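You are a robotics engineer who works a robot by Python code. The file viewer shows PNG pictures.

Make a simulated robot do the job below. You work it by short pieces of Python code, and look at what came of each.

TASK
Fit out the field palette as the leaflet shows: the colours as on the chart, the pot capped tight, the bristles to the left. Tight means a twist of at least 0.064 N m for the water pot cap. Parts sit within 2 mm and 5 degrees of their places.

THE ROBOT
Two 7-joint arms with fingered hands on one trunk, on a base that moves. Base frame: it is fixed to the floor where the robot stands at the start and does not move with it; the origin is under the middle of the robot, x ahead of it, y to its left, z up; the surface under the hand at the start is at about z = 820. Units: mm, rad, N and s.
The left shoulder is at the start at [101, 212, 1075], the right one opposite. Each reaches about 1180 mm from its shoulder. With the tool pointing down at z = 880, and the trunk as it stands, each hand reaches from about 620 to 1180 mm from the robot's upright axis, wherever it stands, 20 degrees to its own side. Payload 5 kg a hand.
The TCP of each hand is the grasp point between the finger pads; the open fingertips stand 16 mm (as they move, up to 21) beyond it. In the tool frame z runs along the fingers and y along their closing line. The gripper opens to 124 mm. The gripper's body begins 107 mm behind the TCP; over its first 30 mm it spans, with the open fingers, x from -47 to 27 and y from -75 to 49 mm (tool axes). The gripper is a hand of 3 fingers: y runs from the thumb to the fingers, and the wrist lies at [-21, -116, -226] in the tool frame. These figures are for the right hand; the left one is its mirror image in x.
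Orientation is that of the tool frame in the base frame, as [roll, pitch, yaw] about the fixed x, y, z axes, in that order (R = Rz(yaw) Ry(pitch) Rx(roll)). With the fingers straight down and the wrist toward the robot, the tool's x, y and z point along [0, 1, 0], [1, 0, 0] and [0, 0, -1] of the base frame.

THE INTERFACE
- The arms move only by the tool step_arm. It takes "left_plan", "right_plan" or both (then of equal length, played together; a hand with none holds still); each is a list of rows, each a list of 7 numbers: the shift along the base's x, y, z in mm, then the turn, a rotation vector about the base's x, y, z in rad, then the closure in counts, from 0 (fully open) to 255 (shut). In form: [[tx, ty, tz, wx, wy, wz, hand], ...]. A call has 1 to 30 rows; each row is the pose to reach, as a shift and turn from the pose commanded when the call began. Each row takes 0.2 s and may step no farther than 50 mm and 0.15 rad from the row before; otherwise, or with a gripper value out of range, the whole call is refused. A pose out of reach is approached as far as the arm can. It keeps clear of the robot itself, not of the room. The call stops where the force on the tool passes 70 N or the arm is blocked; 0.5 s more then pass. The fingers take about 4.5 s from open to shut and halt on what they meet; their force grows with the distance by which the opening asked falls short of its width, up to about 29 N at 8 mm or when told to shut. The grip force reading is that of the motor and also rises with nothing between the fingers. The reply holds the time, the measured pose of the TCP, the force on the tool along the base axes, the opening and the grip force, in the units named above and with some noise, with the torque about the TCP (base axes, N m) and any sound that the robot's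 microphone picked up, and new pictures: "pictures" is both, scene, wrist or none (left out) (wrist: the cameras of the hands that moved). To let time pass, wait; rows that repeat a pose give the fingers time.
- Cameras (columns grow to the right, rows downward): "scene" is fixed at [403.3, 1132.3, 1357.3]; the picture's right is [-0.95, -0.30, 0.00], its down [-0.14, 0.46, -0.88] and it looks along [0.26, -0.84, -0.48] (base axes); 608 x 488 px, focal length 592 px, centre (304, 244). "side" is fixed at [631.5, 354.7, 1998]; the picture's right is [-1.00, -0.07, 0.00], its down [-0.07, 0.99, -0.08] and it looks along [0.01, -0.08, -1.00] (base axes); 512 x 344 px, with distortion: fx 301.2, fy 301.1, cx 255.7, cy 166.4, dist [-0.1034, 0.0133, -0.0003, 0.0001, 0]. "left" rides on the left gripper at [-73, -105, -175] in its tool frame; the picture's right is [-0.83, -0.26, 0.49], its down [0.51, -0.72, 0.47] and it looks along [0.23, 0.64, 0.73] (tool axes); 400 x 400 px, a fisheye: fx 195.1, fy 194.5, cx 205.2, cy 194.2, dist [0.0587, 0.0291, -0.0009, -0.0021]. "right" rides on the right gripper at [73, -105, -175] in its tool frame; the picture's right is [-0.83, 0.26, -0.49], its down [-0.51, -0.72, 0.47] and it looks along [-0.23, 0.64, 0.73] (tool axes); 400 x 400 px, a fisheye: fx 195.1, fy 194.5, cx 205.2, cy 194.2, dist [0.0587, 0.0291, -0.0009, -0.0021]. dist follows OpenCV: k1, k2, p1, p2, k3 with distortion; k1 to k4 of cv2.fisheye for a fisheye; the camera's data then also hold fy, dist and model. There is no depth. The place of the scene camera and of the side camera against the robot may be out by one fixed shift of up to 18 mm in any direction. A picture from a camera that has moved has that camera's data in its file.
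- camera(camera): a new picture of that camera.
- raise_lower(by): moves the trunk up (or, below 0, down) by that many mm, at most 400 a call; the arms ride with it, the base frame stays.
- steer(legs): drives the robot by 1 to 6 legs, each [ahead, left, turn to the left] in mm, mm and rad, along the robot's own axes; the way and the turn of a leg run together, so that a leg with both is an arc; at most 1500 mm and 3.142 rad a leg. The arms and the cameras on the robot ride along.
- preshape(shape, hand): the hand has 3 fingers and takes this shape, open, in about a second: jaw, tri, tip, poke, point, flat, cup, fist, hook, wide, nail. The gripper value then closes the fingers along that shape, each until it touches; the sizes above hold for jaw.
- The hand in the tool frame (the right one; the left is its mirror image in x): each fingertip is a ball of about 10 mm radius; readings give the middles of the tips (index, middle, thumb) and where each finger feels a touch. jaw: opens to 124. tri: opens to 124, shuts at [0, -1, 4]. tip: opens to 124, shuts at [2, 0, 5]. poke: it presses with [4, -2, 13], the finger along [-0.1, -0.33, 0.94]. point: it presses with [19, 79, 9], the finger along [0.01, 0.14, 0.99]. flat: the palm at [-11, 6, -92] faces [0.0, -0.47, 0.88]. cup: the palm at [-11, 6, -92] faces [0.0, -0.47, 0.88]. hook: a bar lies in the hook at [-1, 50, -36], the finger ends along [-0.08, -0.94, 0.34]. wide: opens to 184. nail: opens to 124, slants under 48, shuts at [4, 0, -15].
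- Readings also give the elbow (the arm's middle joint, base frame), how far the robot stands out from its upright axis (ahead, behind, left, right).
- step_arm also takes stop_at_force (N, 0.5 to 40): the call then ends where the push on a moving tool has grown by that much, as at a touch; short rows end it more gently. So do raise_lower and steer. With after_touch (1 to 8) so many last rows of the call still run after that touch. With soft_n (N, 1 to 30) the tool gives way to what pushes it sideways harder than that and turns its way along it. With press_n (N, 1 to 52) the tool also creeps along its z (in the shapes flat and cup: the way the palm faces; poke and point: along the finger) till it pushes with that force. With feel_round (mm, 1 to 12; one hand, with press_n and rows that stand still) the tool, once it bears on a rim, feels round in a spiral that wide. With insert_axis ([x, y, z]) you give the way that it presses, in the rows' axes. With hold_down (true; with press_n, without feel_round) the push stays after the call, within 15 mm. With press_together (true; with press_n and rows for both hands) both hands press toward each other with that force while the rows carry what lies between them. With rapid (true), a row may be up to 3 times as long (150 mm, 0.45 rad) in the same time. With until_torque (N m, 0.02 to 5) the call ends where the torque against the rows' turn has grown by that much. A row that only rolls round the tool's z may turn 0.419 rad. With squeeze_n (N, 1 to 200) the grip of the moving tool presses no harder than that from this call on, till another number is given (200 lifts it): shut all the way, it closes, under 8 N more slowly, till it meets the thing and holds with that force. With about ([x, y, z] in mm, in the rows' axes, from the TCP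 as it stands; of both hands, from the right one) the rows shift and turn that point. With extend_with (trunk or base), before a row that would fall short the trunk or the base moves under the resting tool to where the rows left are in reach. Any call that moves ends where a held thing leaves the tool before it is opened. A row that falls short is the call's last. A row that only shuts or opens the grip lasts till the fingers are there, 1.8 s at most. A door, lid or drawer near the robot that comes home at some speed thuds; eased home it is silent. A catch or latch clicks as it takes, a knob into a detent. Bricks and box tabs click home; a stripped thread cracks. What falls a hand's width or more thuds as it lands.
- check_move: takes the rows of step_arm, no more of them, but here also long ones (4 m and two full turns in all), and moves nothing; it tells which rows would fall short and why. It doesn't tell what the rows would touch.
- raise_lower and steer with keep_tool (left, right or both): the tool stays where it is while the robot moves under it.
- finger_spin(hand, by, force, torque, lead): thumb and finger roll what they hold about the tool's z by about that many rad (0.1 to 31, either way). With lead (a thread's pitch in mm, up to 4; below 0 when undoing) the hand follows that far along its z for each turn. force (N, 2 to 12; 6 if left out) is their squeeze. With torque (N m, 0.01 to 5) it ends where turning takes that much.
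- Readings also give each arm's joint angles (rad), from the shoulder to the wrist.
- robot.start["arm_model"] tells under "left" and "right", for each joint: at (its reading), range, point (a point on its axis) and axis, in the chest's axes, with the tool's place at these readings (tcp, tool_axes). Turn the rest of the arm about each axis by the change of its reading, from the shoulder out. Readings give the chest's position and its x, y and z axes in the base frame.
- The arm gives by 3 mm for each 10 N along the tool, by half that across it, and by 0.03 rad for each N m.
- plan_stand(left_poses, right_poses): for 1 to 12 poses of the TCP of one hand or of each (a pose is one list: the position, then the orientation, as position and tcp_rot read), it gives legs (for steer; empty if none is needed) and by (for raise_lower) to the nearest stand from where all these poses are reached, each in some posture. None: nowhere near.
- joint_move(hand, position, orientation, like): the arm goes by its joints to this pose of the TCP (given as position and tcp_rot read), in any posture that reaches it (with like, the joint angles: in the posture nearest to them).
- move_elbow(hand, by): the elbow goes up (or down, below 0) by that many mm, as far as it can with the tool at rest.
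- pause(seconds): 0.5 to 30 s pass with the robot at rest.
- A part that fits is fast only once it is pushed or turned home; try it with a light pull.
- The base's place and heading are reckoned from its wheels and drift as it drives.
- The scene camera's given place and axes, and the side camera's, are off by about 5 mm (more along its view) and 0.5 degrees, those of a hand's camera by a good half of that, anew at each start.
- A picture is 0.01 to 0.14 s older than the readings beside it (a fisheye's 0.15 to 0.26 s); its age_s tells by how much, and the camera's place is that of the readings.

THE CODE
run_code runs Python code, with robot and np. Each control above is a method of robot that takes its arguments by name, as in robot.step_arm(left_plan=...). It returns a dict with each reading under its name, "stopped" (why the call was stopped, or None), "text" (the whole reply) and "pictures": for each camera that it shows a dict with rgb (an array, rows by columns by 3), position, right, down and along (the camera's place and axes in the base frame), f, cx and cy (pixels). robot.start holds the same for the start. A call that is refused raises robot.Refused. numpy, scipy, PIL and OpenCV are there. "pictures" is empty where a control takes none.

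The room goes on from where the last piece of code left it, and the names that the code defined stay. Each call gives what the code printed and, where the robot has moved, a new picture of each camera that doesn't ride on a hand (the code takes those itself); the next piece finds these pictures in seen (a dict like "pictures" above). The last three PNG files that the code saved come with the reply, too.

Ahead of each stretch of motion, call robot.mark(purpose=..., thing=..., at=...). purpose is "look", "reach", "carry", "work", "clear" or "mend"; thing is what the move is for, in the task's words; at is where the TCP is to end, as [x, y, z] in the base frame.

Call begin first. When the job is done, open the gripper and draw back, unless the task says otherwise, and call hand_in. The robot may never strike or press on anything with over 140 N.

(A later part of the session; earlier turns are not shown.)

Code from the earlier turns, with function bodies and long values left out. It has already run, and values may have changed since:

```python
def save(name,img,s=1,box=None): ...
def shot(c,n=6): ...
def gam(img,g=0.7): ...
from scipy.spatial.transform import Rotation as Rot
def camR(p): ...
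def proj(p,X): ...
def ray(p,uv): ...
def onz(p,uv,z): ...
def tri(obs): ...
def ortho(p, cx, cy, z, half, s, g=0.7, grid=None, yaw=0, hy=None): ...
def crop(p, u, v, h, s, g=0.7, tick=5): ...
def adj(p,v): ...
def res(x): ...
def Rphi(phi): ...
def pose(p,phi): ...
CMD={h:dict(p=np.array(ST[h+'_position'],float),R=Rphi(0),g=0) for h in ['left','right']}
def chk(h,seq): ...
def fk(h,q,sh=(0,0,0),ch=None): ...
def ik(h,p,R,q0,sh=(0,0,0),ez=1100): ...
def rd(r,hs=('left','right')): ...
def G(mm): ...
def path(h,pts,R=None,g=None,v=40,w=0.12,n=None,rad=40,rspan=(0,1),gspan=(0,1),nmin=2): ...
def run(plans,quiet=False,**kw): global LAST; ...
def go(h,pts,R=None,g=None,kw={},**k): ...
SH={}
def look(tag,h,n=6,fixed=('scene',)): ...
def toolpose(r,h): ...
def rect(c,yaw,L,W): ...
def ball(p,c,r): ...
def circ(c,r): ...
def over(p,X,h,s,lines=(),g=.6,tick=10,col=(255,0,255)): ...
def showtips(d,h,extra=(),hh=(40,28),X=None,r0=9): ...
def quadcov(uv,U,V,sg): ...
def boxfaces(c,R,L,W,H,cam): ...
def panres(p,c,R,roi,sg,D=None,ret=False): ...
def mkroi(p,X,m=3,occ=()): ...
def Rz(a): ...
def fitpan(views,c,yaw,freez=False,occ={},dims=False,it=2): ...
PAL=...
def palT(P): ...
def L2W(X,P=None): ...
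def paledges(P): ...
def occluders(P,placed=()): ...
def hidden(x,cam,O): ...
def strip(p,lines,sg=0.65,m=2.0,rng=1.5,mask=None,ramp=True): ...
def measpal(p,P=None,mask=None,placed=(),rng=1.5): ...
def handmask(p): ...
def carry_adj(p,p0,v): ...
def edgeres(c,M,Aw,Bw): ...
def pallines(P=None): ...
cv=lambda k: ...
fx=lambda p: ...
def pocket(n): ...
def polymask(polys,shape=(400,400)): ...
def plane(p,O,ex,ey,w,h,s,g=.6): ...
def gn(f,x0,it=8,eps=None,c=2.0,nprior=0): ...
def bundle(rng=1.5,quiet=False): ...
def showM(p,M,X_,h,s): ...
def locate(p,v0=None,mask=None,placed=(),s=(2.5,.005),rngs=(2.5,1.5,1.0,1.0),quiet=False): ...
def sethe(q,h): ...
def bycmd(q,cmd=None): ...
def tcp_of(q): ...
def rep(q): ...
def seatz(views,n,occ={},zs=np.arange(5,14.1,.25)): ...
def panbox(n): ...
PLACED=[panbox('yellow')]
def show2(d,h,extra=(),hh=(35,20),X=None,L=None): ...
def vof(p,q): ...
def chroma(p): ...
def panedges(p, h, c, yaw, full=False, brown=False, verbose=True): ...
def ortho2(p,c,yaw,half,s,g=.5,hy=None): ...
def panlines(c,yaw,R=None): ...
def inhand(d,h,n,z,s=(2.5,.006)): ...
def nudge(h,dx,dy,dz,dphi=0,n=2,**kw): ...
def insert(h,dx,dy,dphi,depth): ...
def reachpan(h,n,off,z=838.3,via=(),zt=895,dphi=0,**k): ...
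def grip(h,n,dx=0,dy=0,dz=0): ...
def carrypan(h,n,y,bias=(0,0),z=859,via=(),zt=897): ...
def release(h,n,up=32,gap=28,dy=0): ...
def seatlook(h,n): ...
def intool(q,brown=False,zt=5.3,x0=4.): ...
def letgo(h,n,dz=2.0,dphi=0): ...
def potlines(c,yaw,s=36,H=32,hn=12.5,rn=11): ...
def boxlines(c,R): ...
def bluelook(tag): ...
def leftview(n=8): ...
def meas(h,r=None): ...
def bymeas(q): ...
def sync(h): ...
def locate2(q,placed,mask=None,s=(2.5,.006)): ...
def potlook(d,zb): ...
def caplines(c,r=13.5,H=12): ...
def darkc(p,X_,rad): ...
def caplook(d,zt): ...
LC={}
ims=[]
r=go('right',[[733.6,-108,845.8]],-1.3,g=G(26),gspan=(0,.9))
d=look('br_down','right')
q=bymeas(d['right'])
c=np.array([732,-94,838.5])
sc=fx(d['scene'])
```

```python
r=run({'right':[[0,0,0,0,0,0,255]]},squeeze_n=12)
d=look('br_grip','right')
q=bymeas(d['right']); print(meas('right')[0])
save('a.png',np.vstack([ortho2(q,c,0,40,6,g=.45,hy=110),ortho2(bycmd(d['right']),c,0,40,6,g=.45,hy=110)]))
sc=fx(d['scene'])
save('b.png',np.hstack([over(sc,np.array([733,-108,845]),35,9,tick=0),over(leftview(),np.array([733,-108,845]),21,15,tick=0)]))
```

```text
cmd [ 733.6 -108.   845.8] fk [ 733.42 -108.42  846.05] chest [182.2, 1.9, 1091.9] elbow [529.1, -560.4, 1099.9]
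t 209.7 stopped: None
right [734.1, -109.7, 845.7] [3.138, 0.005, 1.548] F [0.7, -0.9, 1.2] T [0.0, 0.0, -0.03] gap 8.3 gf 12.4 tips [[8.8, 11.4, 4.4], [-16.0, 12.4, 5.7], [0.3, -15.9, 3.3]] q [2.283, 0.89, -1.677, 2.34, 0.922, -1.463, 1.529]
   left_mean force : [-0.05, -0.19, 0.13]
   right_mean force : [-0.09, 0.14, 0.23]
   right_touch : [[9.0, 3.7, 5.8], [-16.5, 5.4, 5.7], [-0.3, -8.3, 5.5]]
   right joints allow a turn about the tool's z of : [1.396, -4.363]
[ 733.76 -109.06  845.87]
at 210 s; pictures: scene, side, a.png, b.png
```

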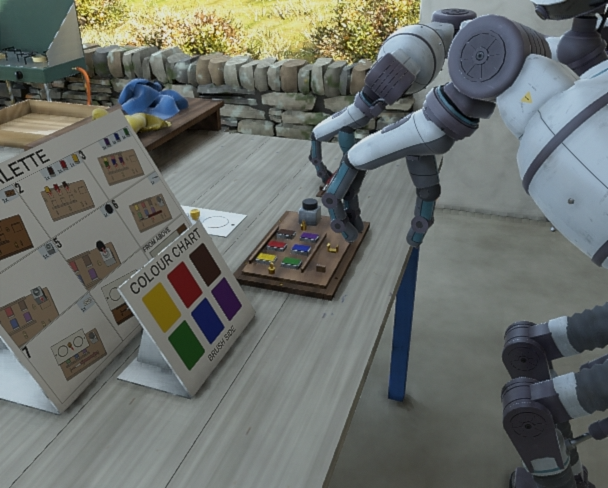

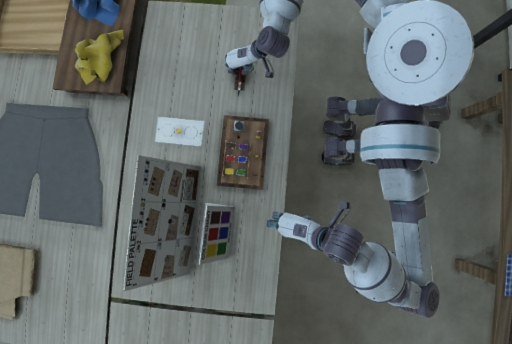

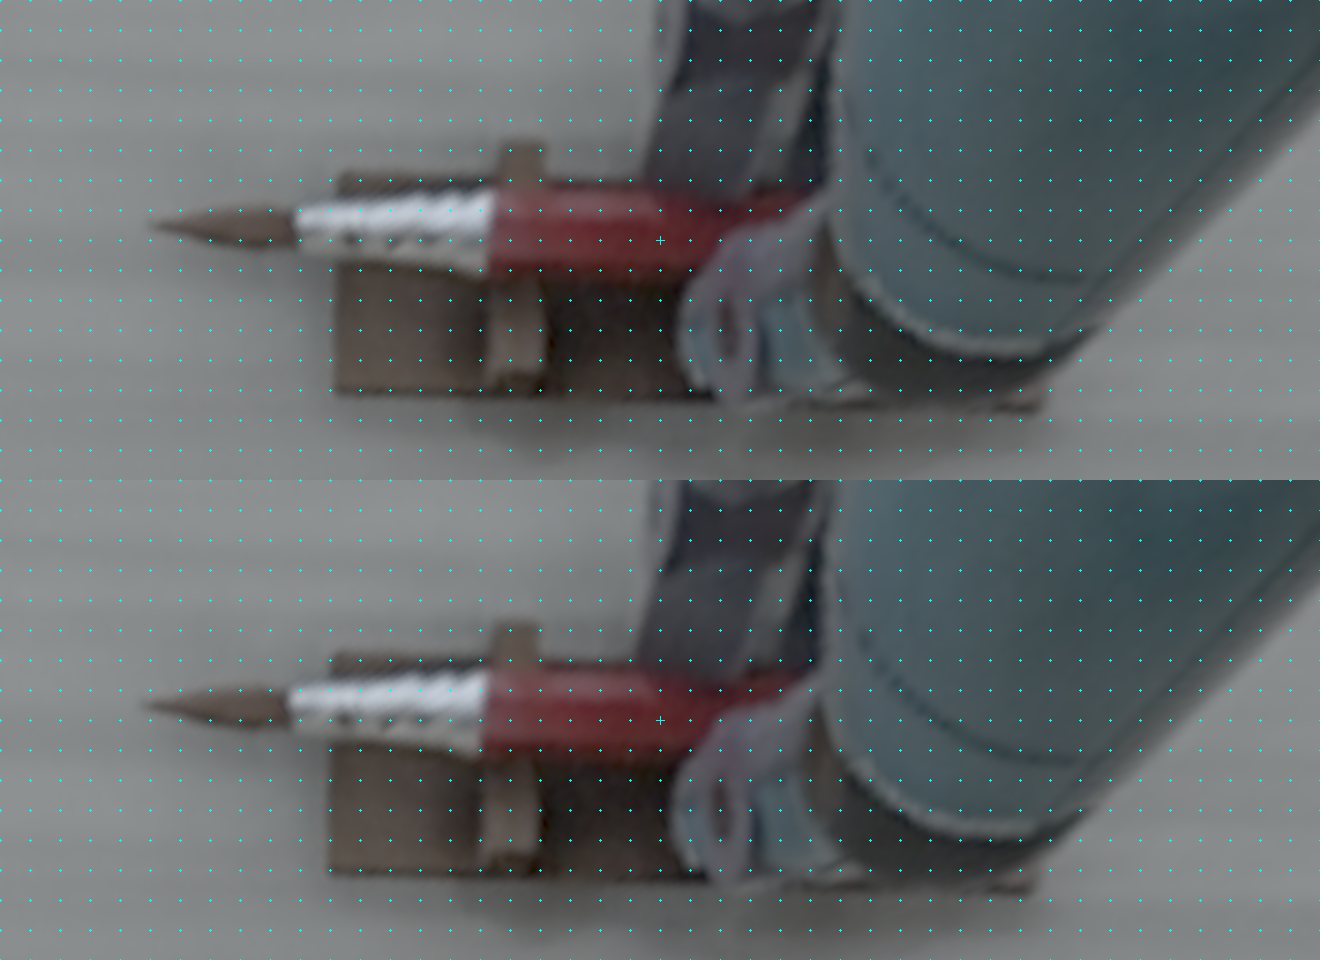

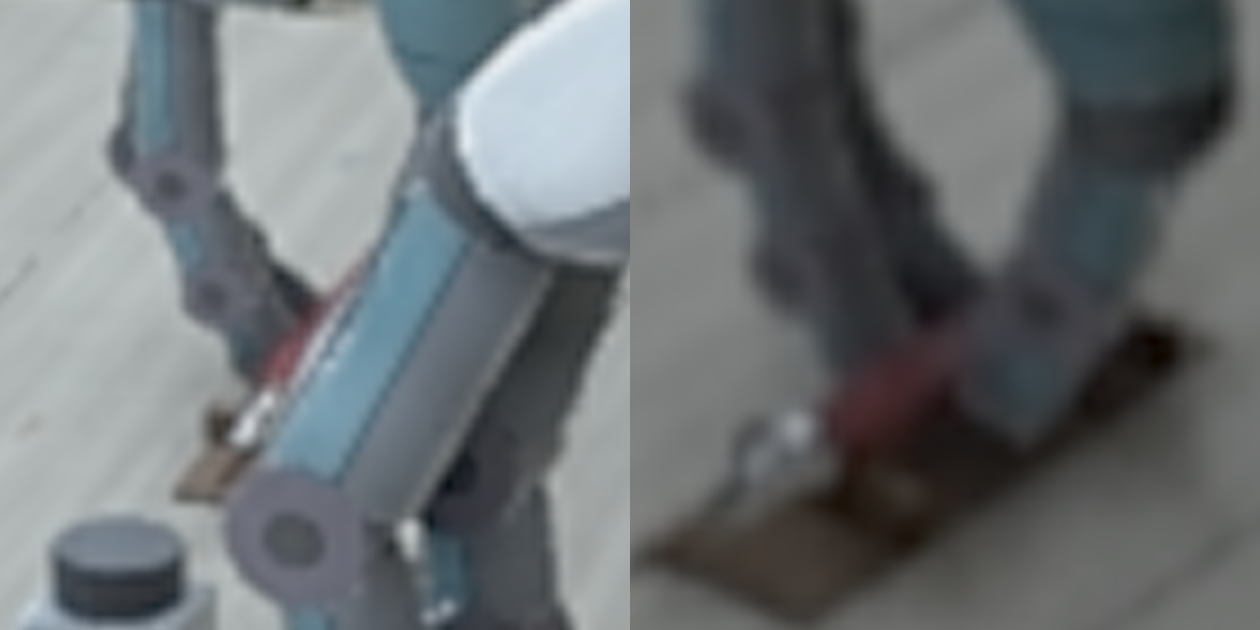

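```python
T=L2W([-76.2,-48,0]); print(T)
robot.mark(purpose='carry',thing='brush',at=[float(T[0]),float(T[1]),855.5])
r=go('right',[[733.6,-108,920],[T[0],T[1]+.6,915],[T[0],T[1]+.6,871]],-1.1,v=32)
def brlines(z,dv=0,du=0):
    u=-77.2+du; v=-30+dv
    return [L2W([[u,v+82,z],[u,v-82,z]])]+[L2W([[u+6.5*np.cos(a),v+w,z+6.5*np.sin(a)] for a in np.linspace(0,2*np.pi,13)]) for w in (-82,24)]
def slot():
    o=[]
    for v0,v1,h,w in [(53.5,57.5,11,8),(-117.5,-113.5,11,8),(-21.5,-13.5,13.4,8.3),(-95.7,-87.7,13.4,8.3)]:
        o.append(L2W([[-77.2-w,v0,h],[-77.2+w,v0,h],[-77.2+w,v1,h],[-77.2-w,v1,h],[-77.2-w,v0,h]]))
    return o
def brlook(d,z):
    L=locate2(d['right'],PLACED); rep(L); sc=fx(d['scene']); Lv=leftview()
    save('a.png',np.vstack([ortho2(L,L2W([-77.2,-30,z]),PAL['yaw'],25,6,g=.45,hy=110),ortho2(L,L2W([-77.2,-30,11]),PAL['yaw'],25,6,g=.45,hy=110),ortho2(Lv,L2W([-77.2,-30,z]),PAL['yaw'],25,6,g=.45,hy=110),ortho2(sc,L2W([-77.2,-30,z]),PAL['yaw'],25,6,g=.45,hy=110)]))
    C=L2W([-77.2,-30,z]); ex=brlines(z)+slot()
    save('b.png',np.vstack([np.hstack([over(sc,C,35,9,ex,tick=0),over(Lv,C,35,9,ex,tick=0)]),np.hstack([over(sc,C,35,9,tick=0),over(Lv,C,35,9,tick=0)])]))
    return L,sc,Lv
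d=look('br_over','right'); p=meas('right')[0]; print(p)
L,sc,Lv=brlook(d,p[2]-7.3-838.6)
```

```text
[642.59 192.69 837.37]
cmd [642.59 193.29 871.  ] fk [642.85 193.64 869.51] chest [184.0, 1.1, 1089.7] elbow [677.5, -240.8, 1137.4]
t 213.3 stopped: None
right [641.9, 194.6, 869.8] [-3.142, -0.001, 1.557] F [-0.1, 0.1, -0.2] T [0.01, -0.03, -0.03] gap 7.0 gf 11.7 tips [[8.8, 11.2, 5.6], [-15.8, 12.2, 4.3], [0.2, -14.9, 3.9]] q [2.339, 0.141, -1.63, 2.143, 1.072, -1.742, 1.99]
   right_touch : [[9.2, 3.9, 5.7], [-16.2, 4.2, 5.6], [-0.2, -7.7, 6.4]]
   right joints allow a turn about the tool's z of : [1.396, -4.712]
[642.37 194.12 869.66]
locate 24 162 [-1.1  -3.18  0.19 -0.14 -0.06  0.32]
tcp by camera [641.85 191.09 870.13] tilt [ 0.08 -0.08] phi -0.47
at 213 s; pictures: scene, side, a.png, b.png
```

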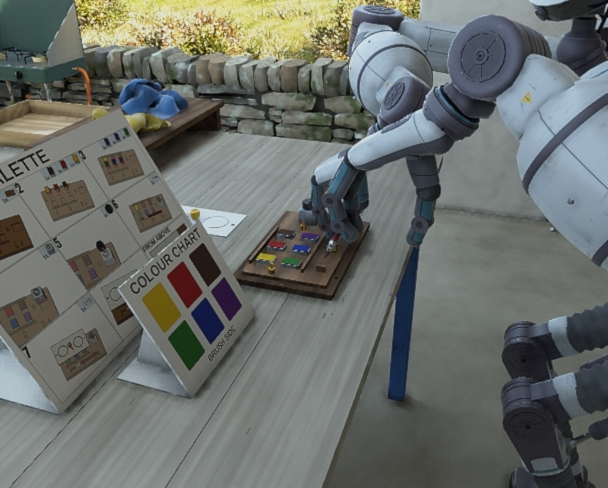

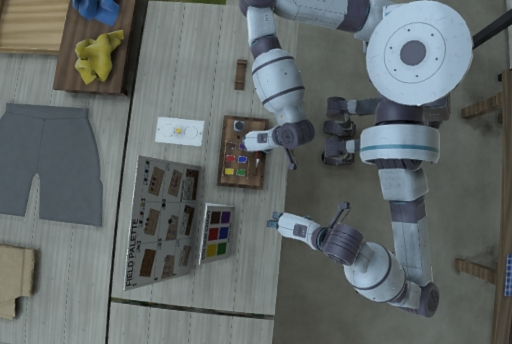

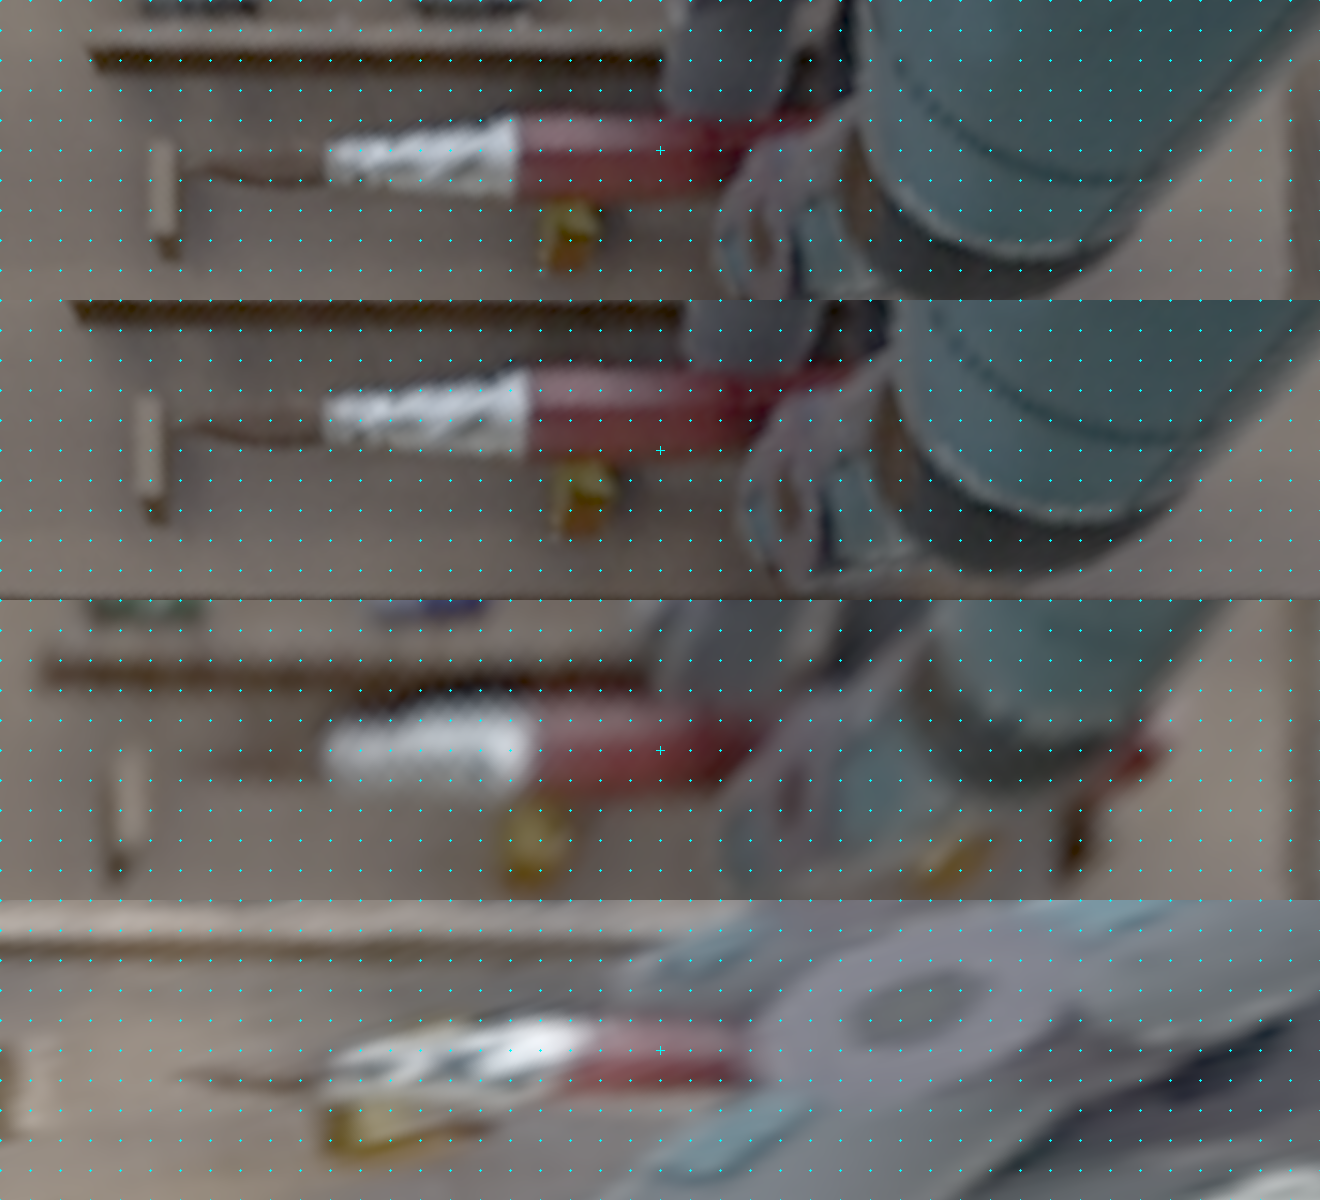

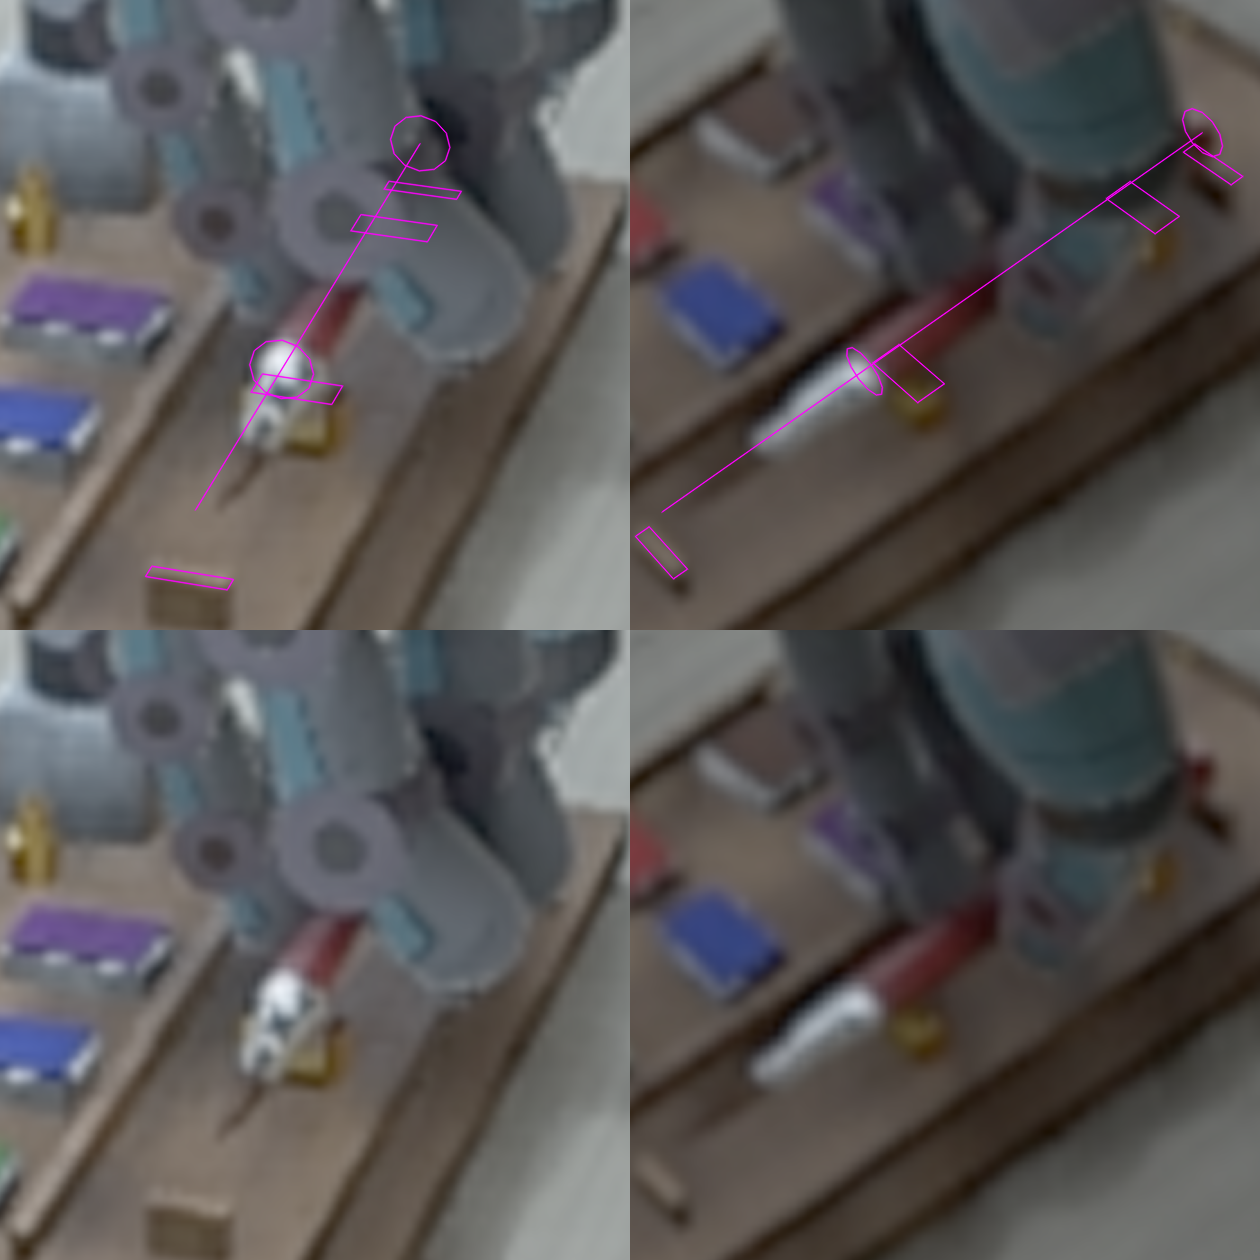

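```python
r=nudge('right',0.6,0.7,-4,dphi=-2.0,n=3)
d=look('br_over2','right'); p=meas('right')[0]; print(p)
L,sc,Lv=brlook(d,p[2]-7.3-838.6)
```

```text
cmd [643.19 193.99 867.  ] fk [643.4  192.63 865.08] chest [184.0, 1.1, 1089.7] elbow [674.9, -237.8, 1134.1]
t 214.3 stopped: None
right [641.0, 191.7, 866.1] [-3.141, 0.002, 1.519] F [-0.3, -0.5, -0.4] T [0.01, -0.04, 0.01] gap 7.0 gf 11.9 tips [[8.8, 11.2, 5.6], [-15.8, 12.2, 4.3], [0.2, -14.9, 3.9]] q [2.332, 0.131, -1.635, 2.136, 1.073, -1.766, 2.023]
   right_touch : [[8.4, 3.7, 6.1], [-16.0, 4.0, 6.5], [0.3, -8.0, 6.2]]
   right joints allow a turn about the tool's z of : [1.047, -4.712]
[642.2  192.16 865.59]
locate 22 146 [-1.92 -1.73 -1.07 -0.31 -0.18  0.66]
tcp by camera [641.7  190.66 865.25] tilt [ 0.14 -0.42] phi -2.31
at 214 s; pictures: scene, side, a.png, b.png
```

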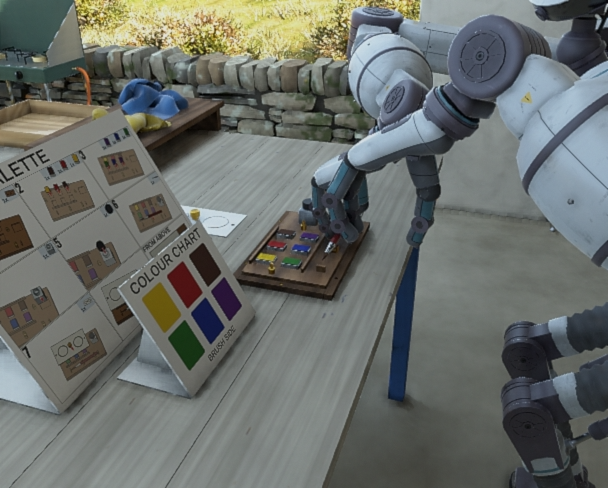

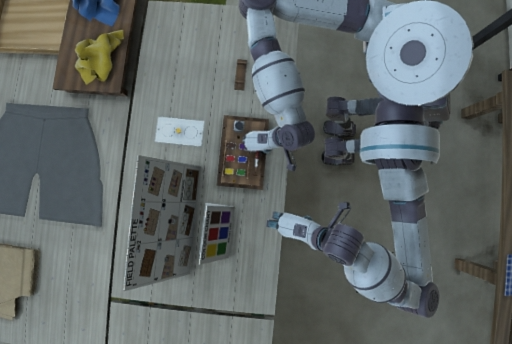

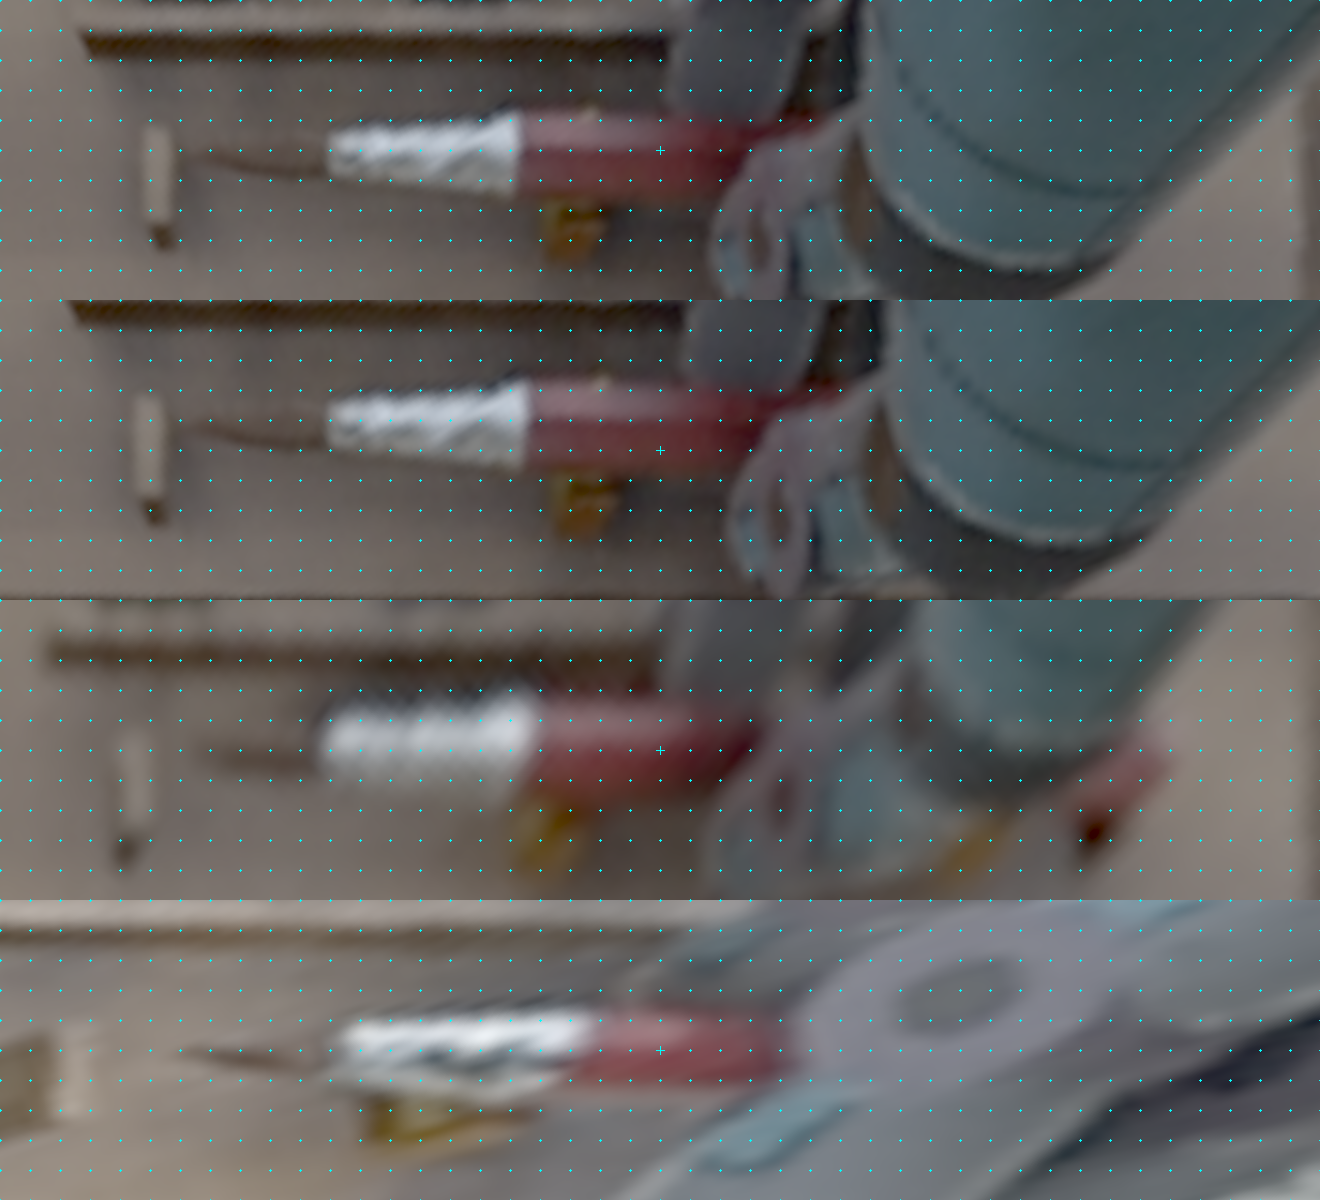

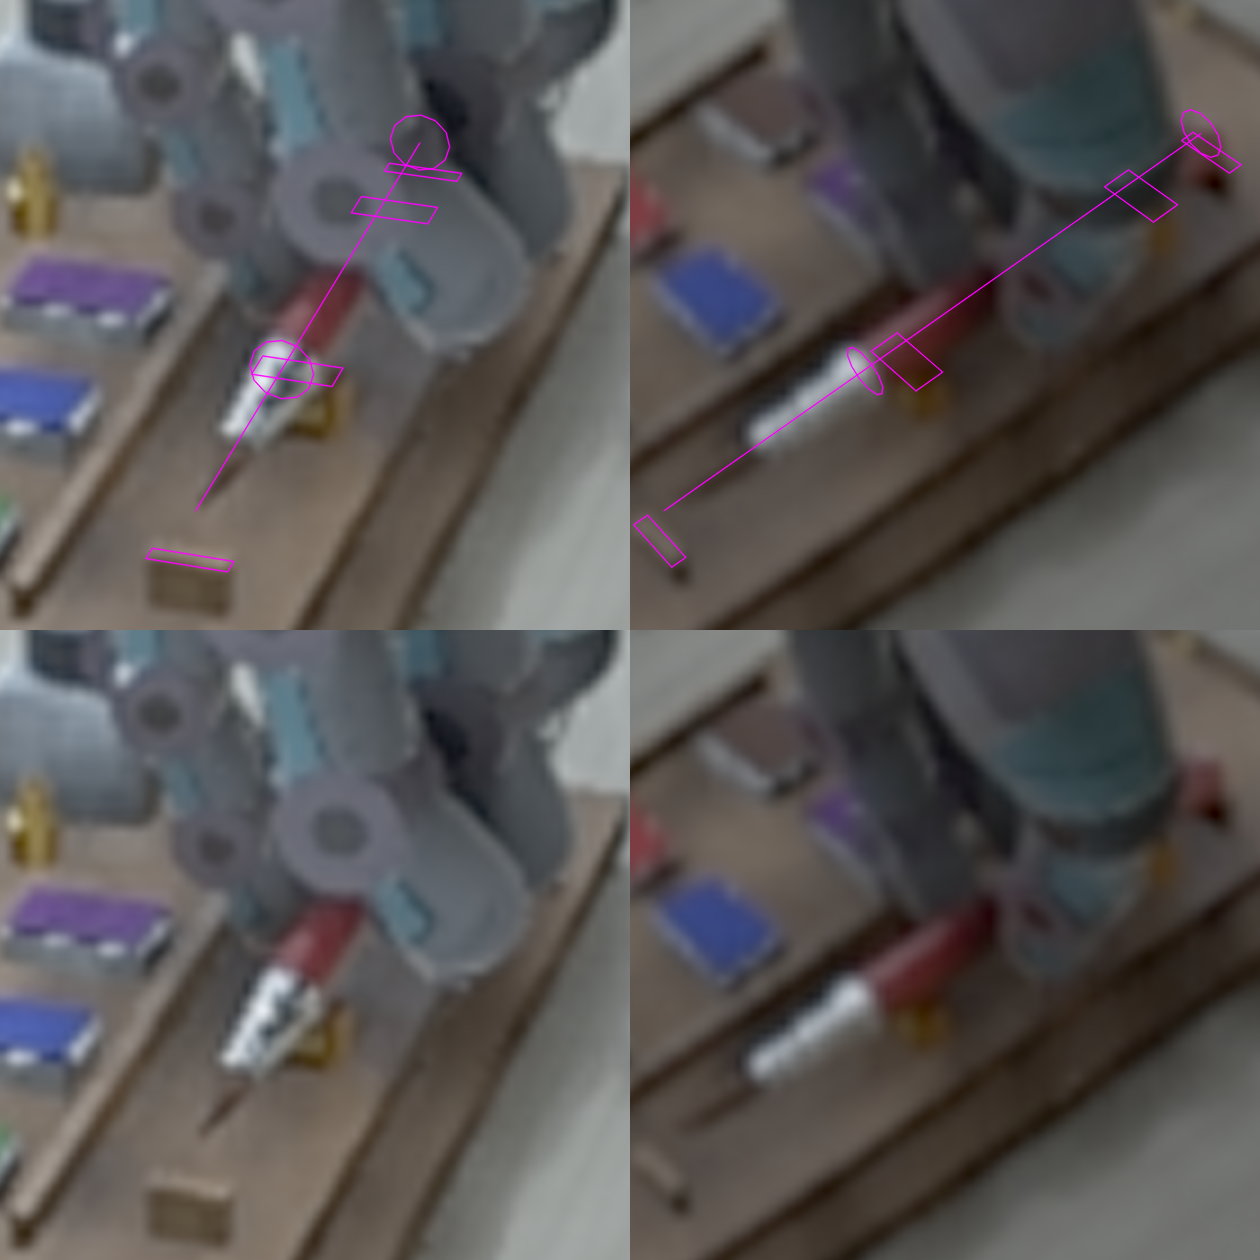

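```python
rows=[[.4,1.3,-.3,0,0,0,255]]+[[.4,1.3,-.3-k*.9,0,0,0,255] for k in range(1,14)]
r=run({'right':rows},stop_at_force=3)
d=look('br_in','right'); p=meas('right')[0]; print(p)
L,sc,Lv=brlook(d,p[2]-7.3-838.6)
```

```text
cmd [643.1 194.9 858.3] fk [644.84 193.85 859.44] chest [184.5, 0.0, 1090.5] elbow [675.4, -234.3, 1132.4]
t 217.3 stopped: stopped in row 12 (right hand): the force on the tool changed by as much as was asked; the commanded pose now lies on the row's line, as far along as the tool got
right [643.1, 194.9, 858.3] [-3.141, 0.004, 1.519] F [0.7, -0.7, 1.2] T [-0.03, -0.01, 0.03] gap 6.9 gf 11.9 tips [[8.2, 10.7, 4.9], [-15.8, 12.2, 4.3], [0.2, -14.9, 3.9]] q [2.334, 0.126, -1.651, 2.131, 1.066, -1.752, 2.028]
   right_touch : [[8.3, 3.9, 7.0], [-15.8, 4.1, 4.8], [-0.1, -6.8, 6.3]]
   right joints allow a turn about the tool's z of : [1.047, -4.712]
   stopped in row 12 (right hand) : the force on the tool changed by as much as was asked; the commanded pose now lies on the row's line, as far along as the tool got
[643.97 194.38 858.87]
locate 22 147 [-1.55 -1.83 -1.8  -0.15 -0.06  0.47]
tcp by camera [643.21 192.91 857.37] tilt [ 0.01 -0.38] phi -2.5
at 217 s; pictures: scene, side, a.png, b.png
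```

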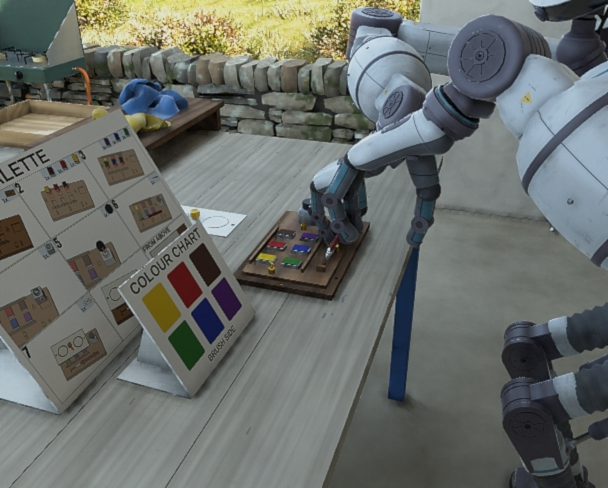

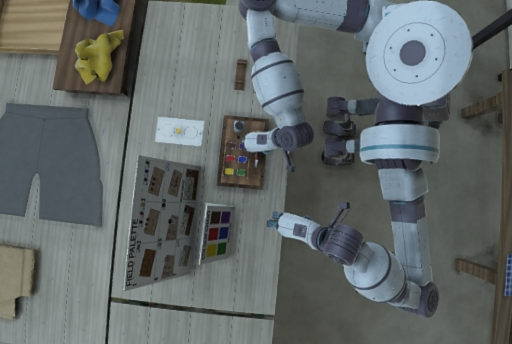

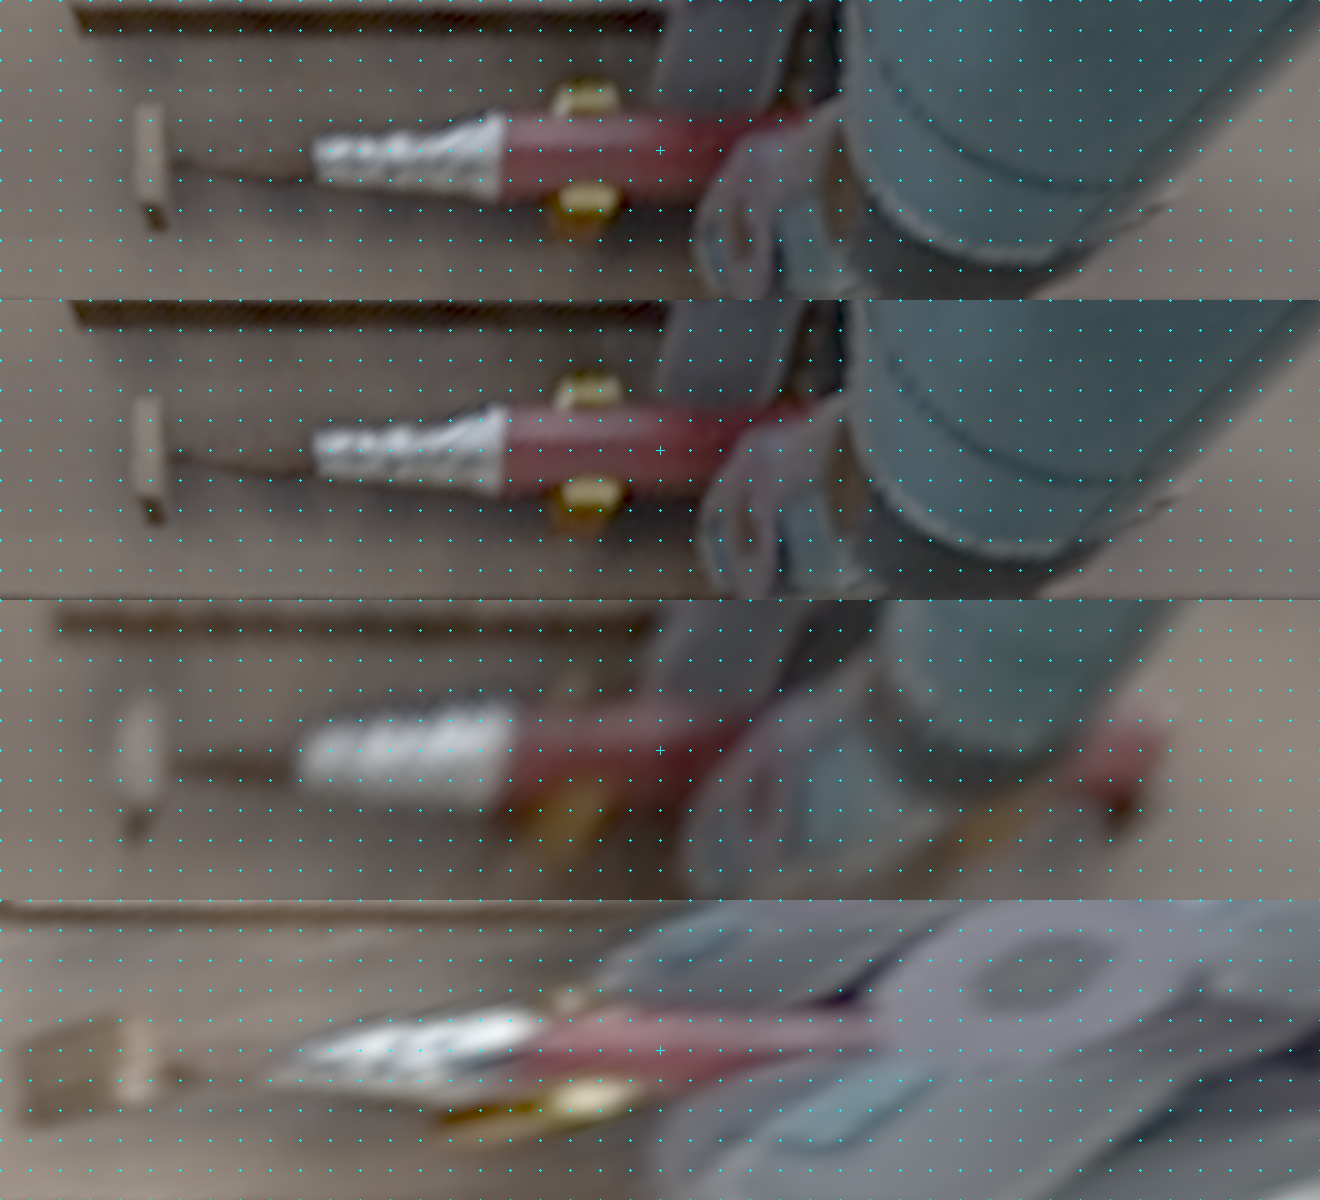

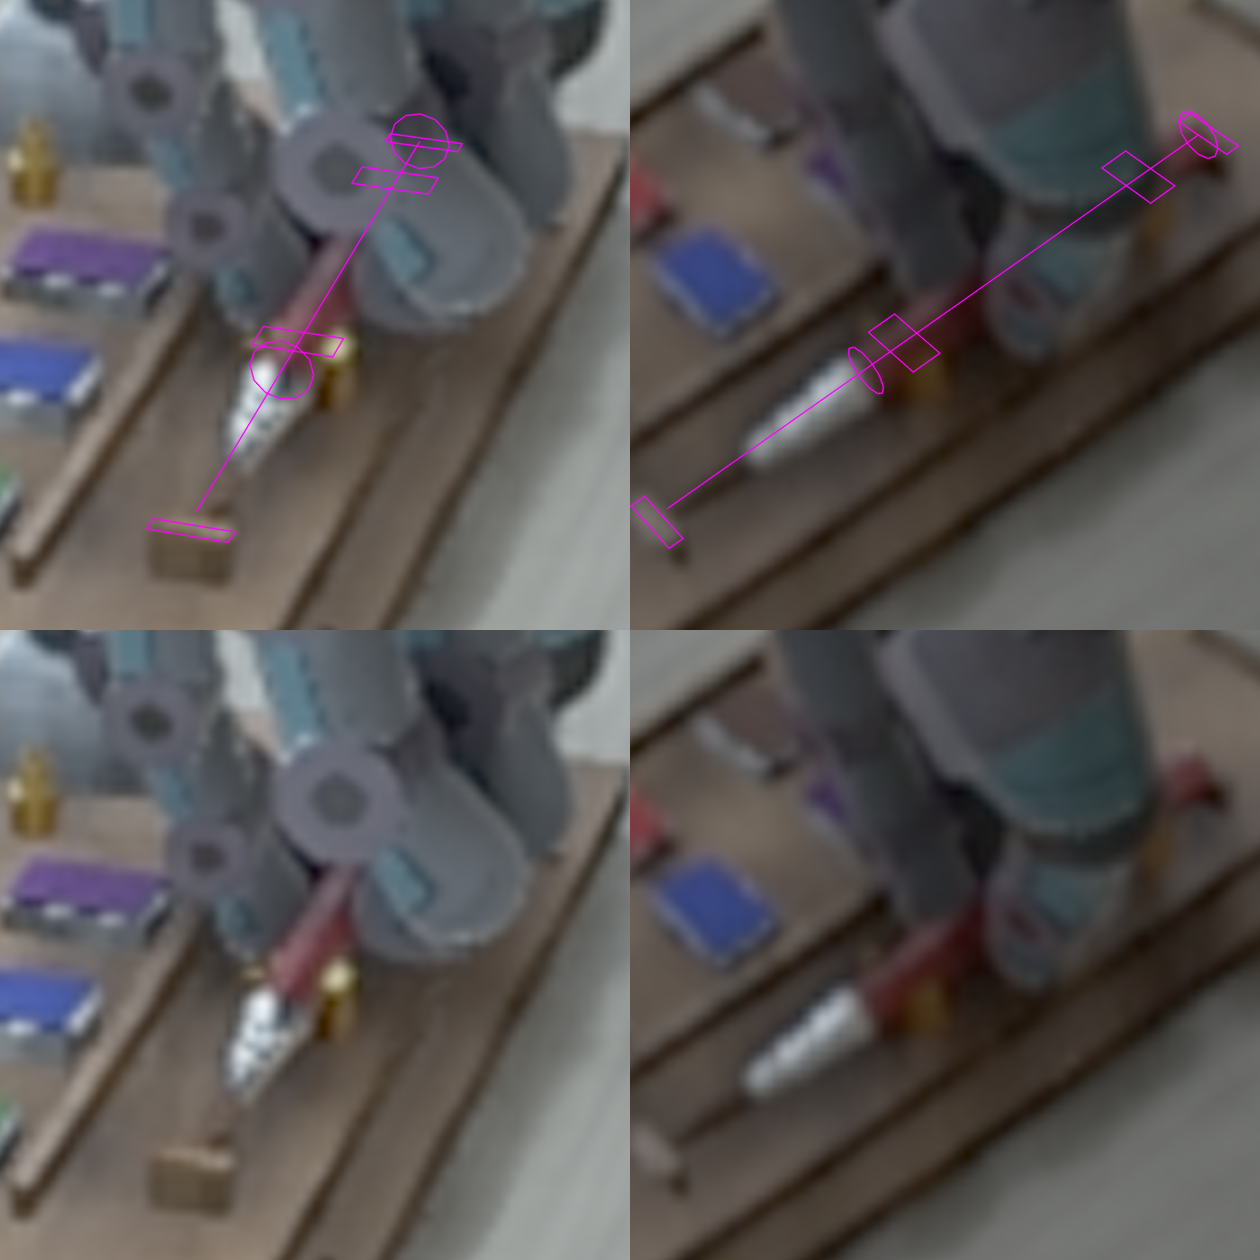

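```python
def brush(u,v,z,yaw=0,pitch=0,roll=0):
    # origin: ferrule/handle joint; +s toward tip
    R=Rot.from_euler('zxy',[yaw,pitch,roll],degrees=True).as_matrix()
    f=lambda P: L2W(np.asarray(P,float)@R.T+[u,v,z])
    a=np.linspace(0,2*np.pi,25); h=np.radians(np.arange(30,391,60))
    o=[f(np.c_[6*np.cos(a),0*a,6*np.sin(a)]),f(np.c_[3.3*np.cos(a),0*a+32,3.3*np.sin(a)]),f([[0,57,0],[0,50,0]]),f(np.c_[6.93*np.cos(h),0*h-106.5,6.93*np.sin(h)])]
    for t in np.radians([30,90,150,210]): o.append(f([[6.93*np.cos(t),s,6.93*np.sin(t)] for s in np.linspace(0,-106.5,8)]))
    return o
def brshow(L,sc,Lv,par,name='a.png'):
    ex=brush(*par); C=L2W([-77.2,15,10]); C2=L2W([-77.2,-100,10])
    top=np.hstack([over(L,C,45,5,ex,tick=0),over(sc,C,15,15,ex,tick=0),over(Lv,C,25,9,ex,tick=0),over(Lv,C2,9,25,ex+slot(),tick=0)])
    bot=np.hstack([over(L,C,45,5,tick=0),over(sc,C,15,15,tick=0),over(Lv,C,25,9,tick=0),over(Lv,C2,9,25,tick=0)])
    save(name,np.vstack([top,bot]))
brshow(L,sc,Lv,(-77,-3.8,9.7),'a.png')
brshow(L,sc,Lv,(-77,-3.8,11.8),'b.png')
sd=fx(shot('side',8)); C=L2W([-77.2,-30,10])
save('c.png',np.hstack([over(sd,C,28,12,brush(-77,-3.8,9.7)+slot(),tick=0),over(sd,C,28,12,tick=0)]))
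```

```text
at 217 s; pictures: a.png, b.png, c.png
```

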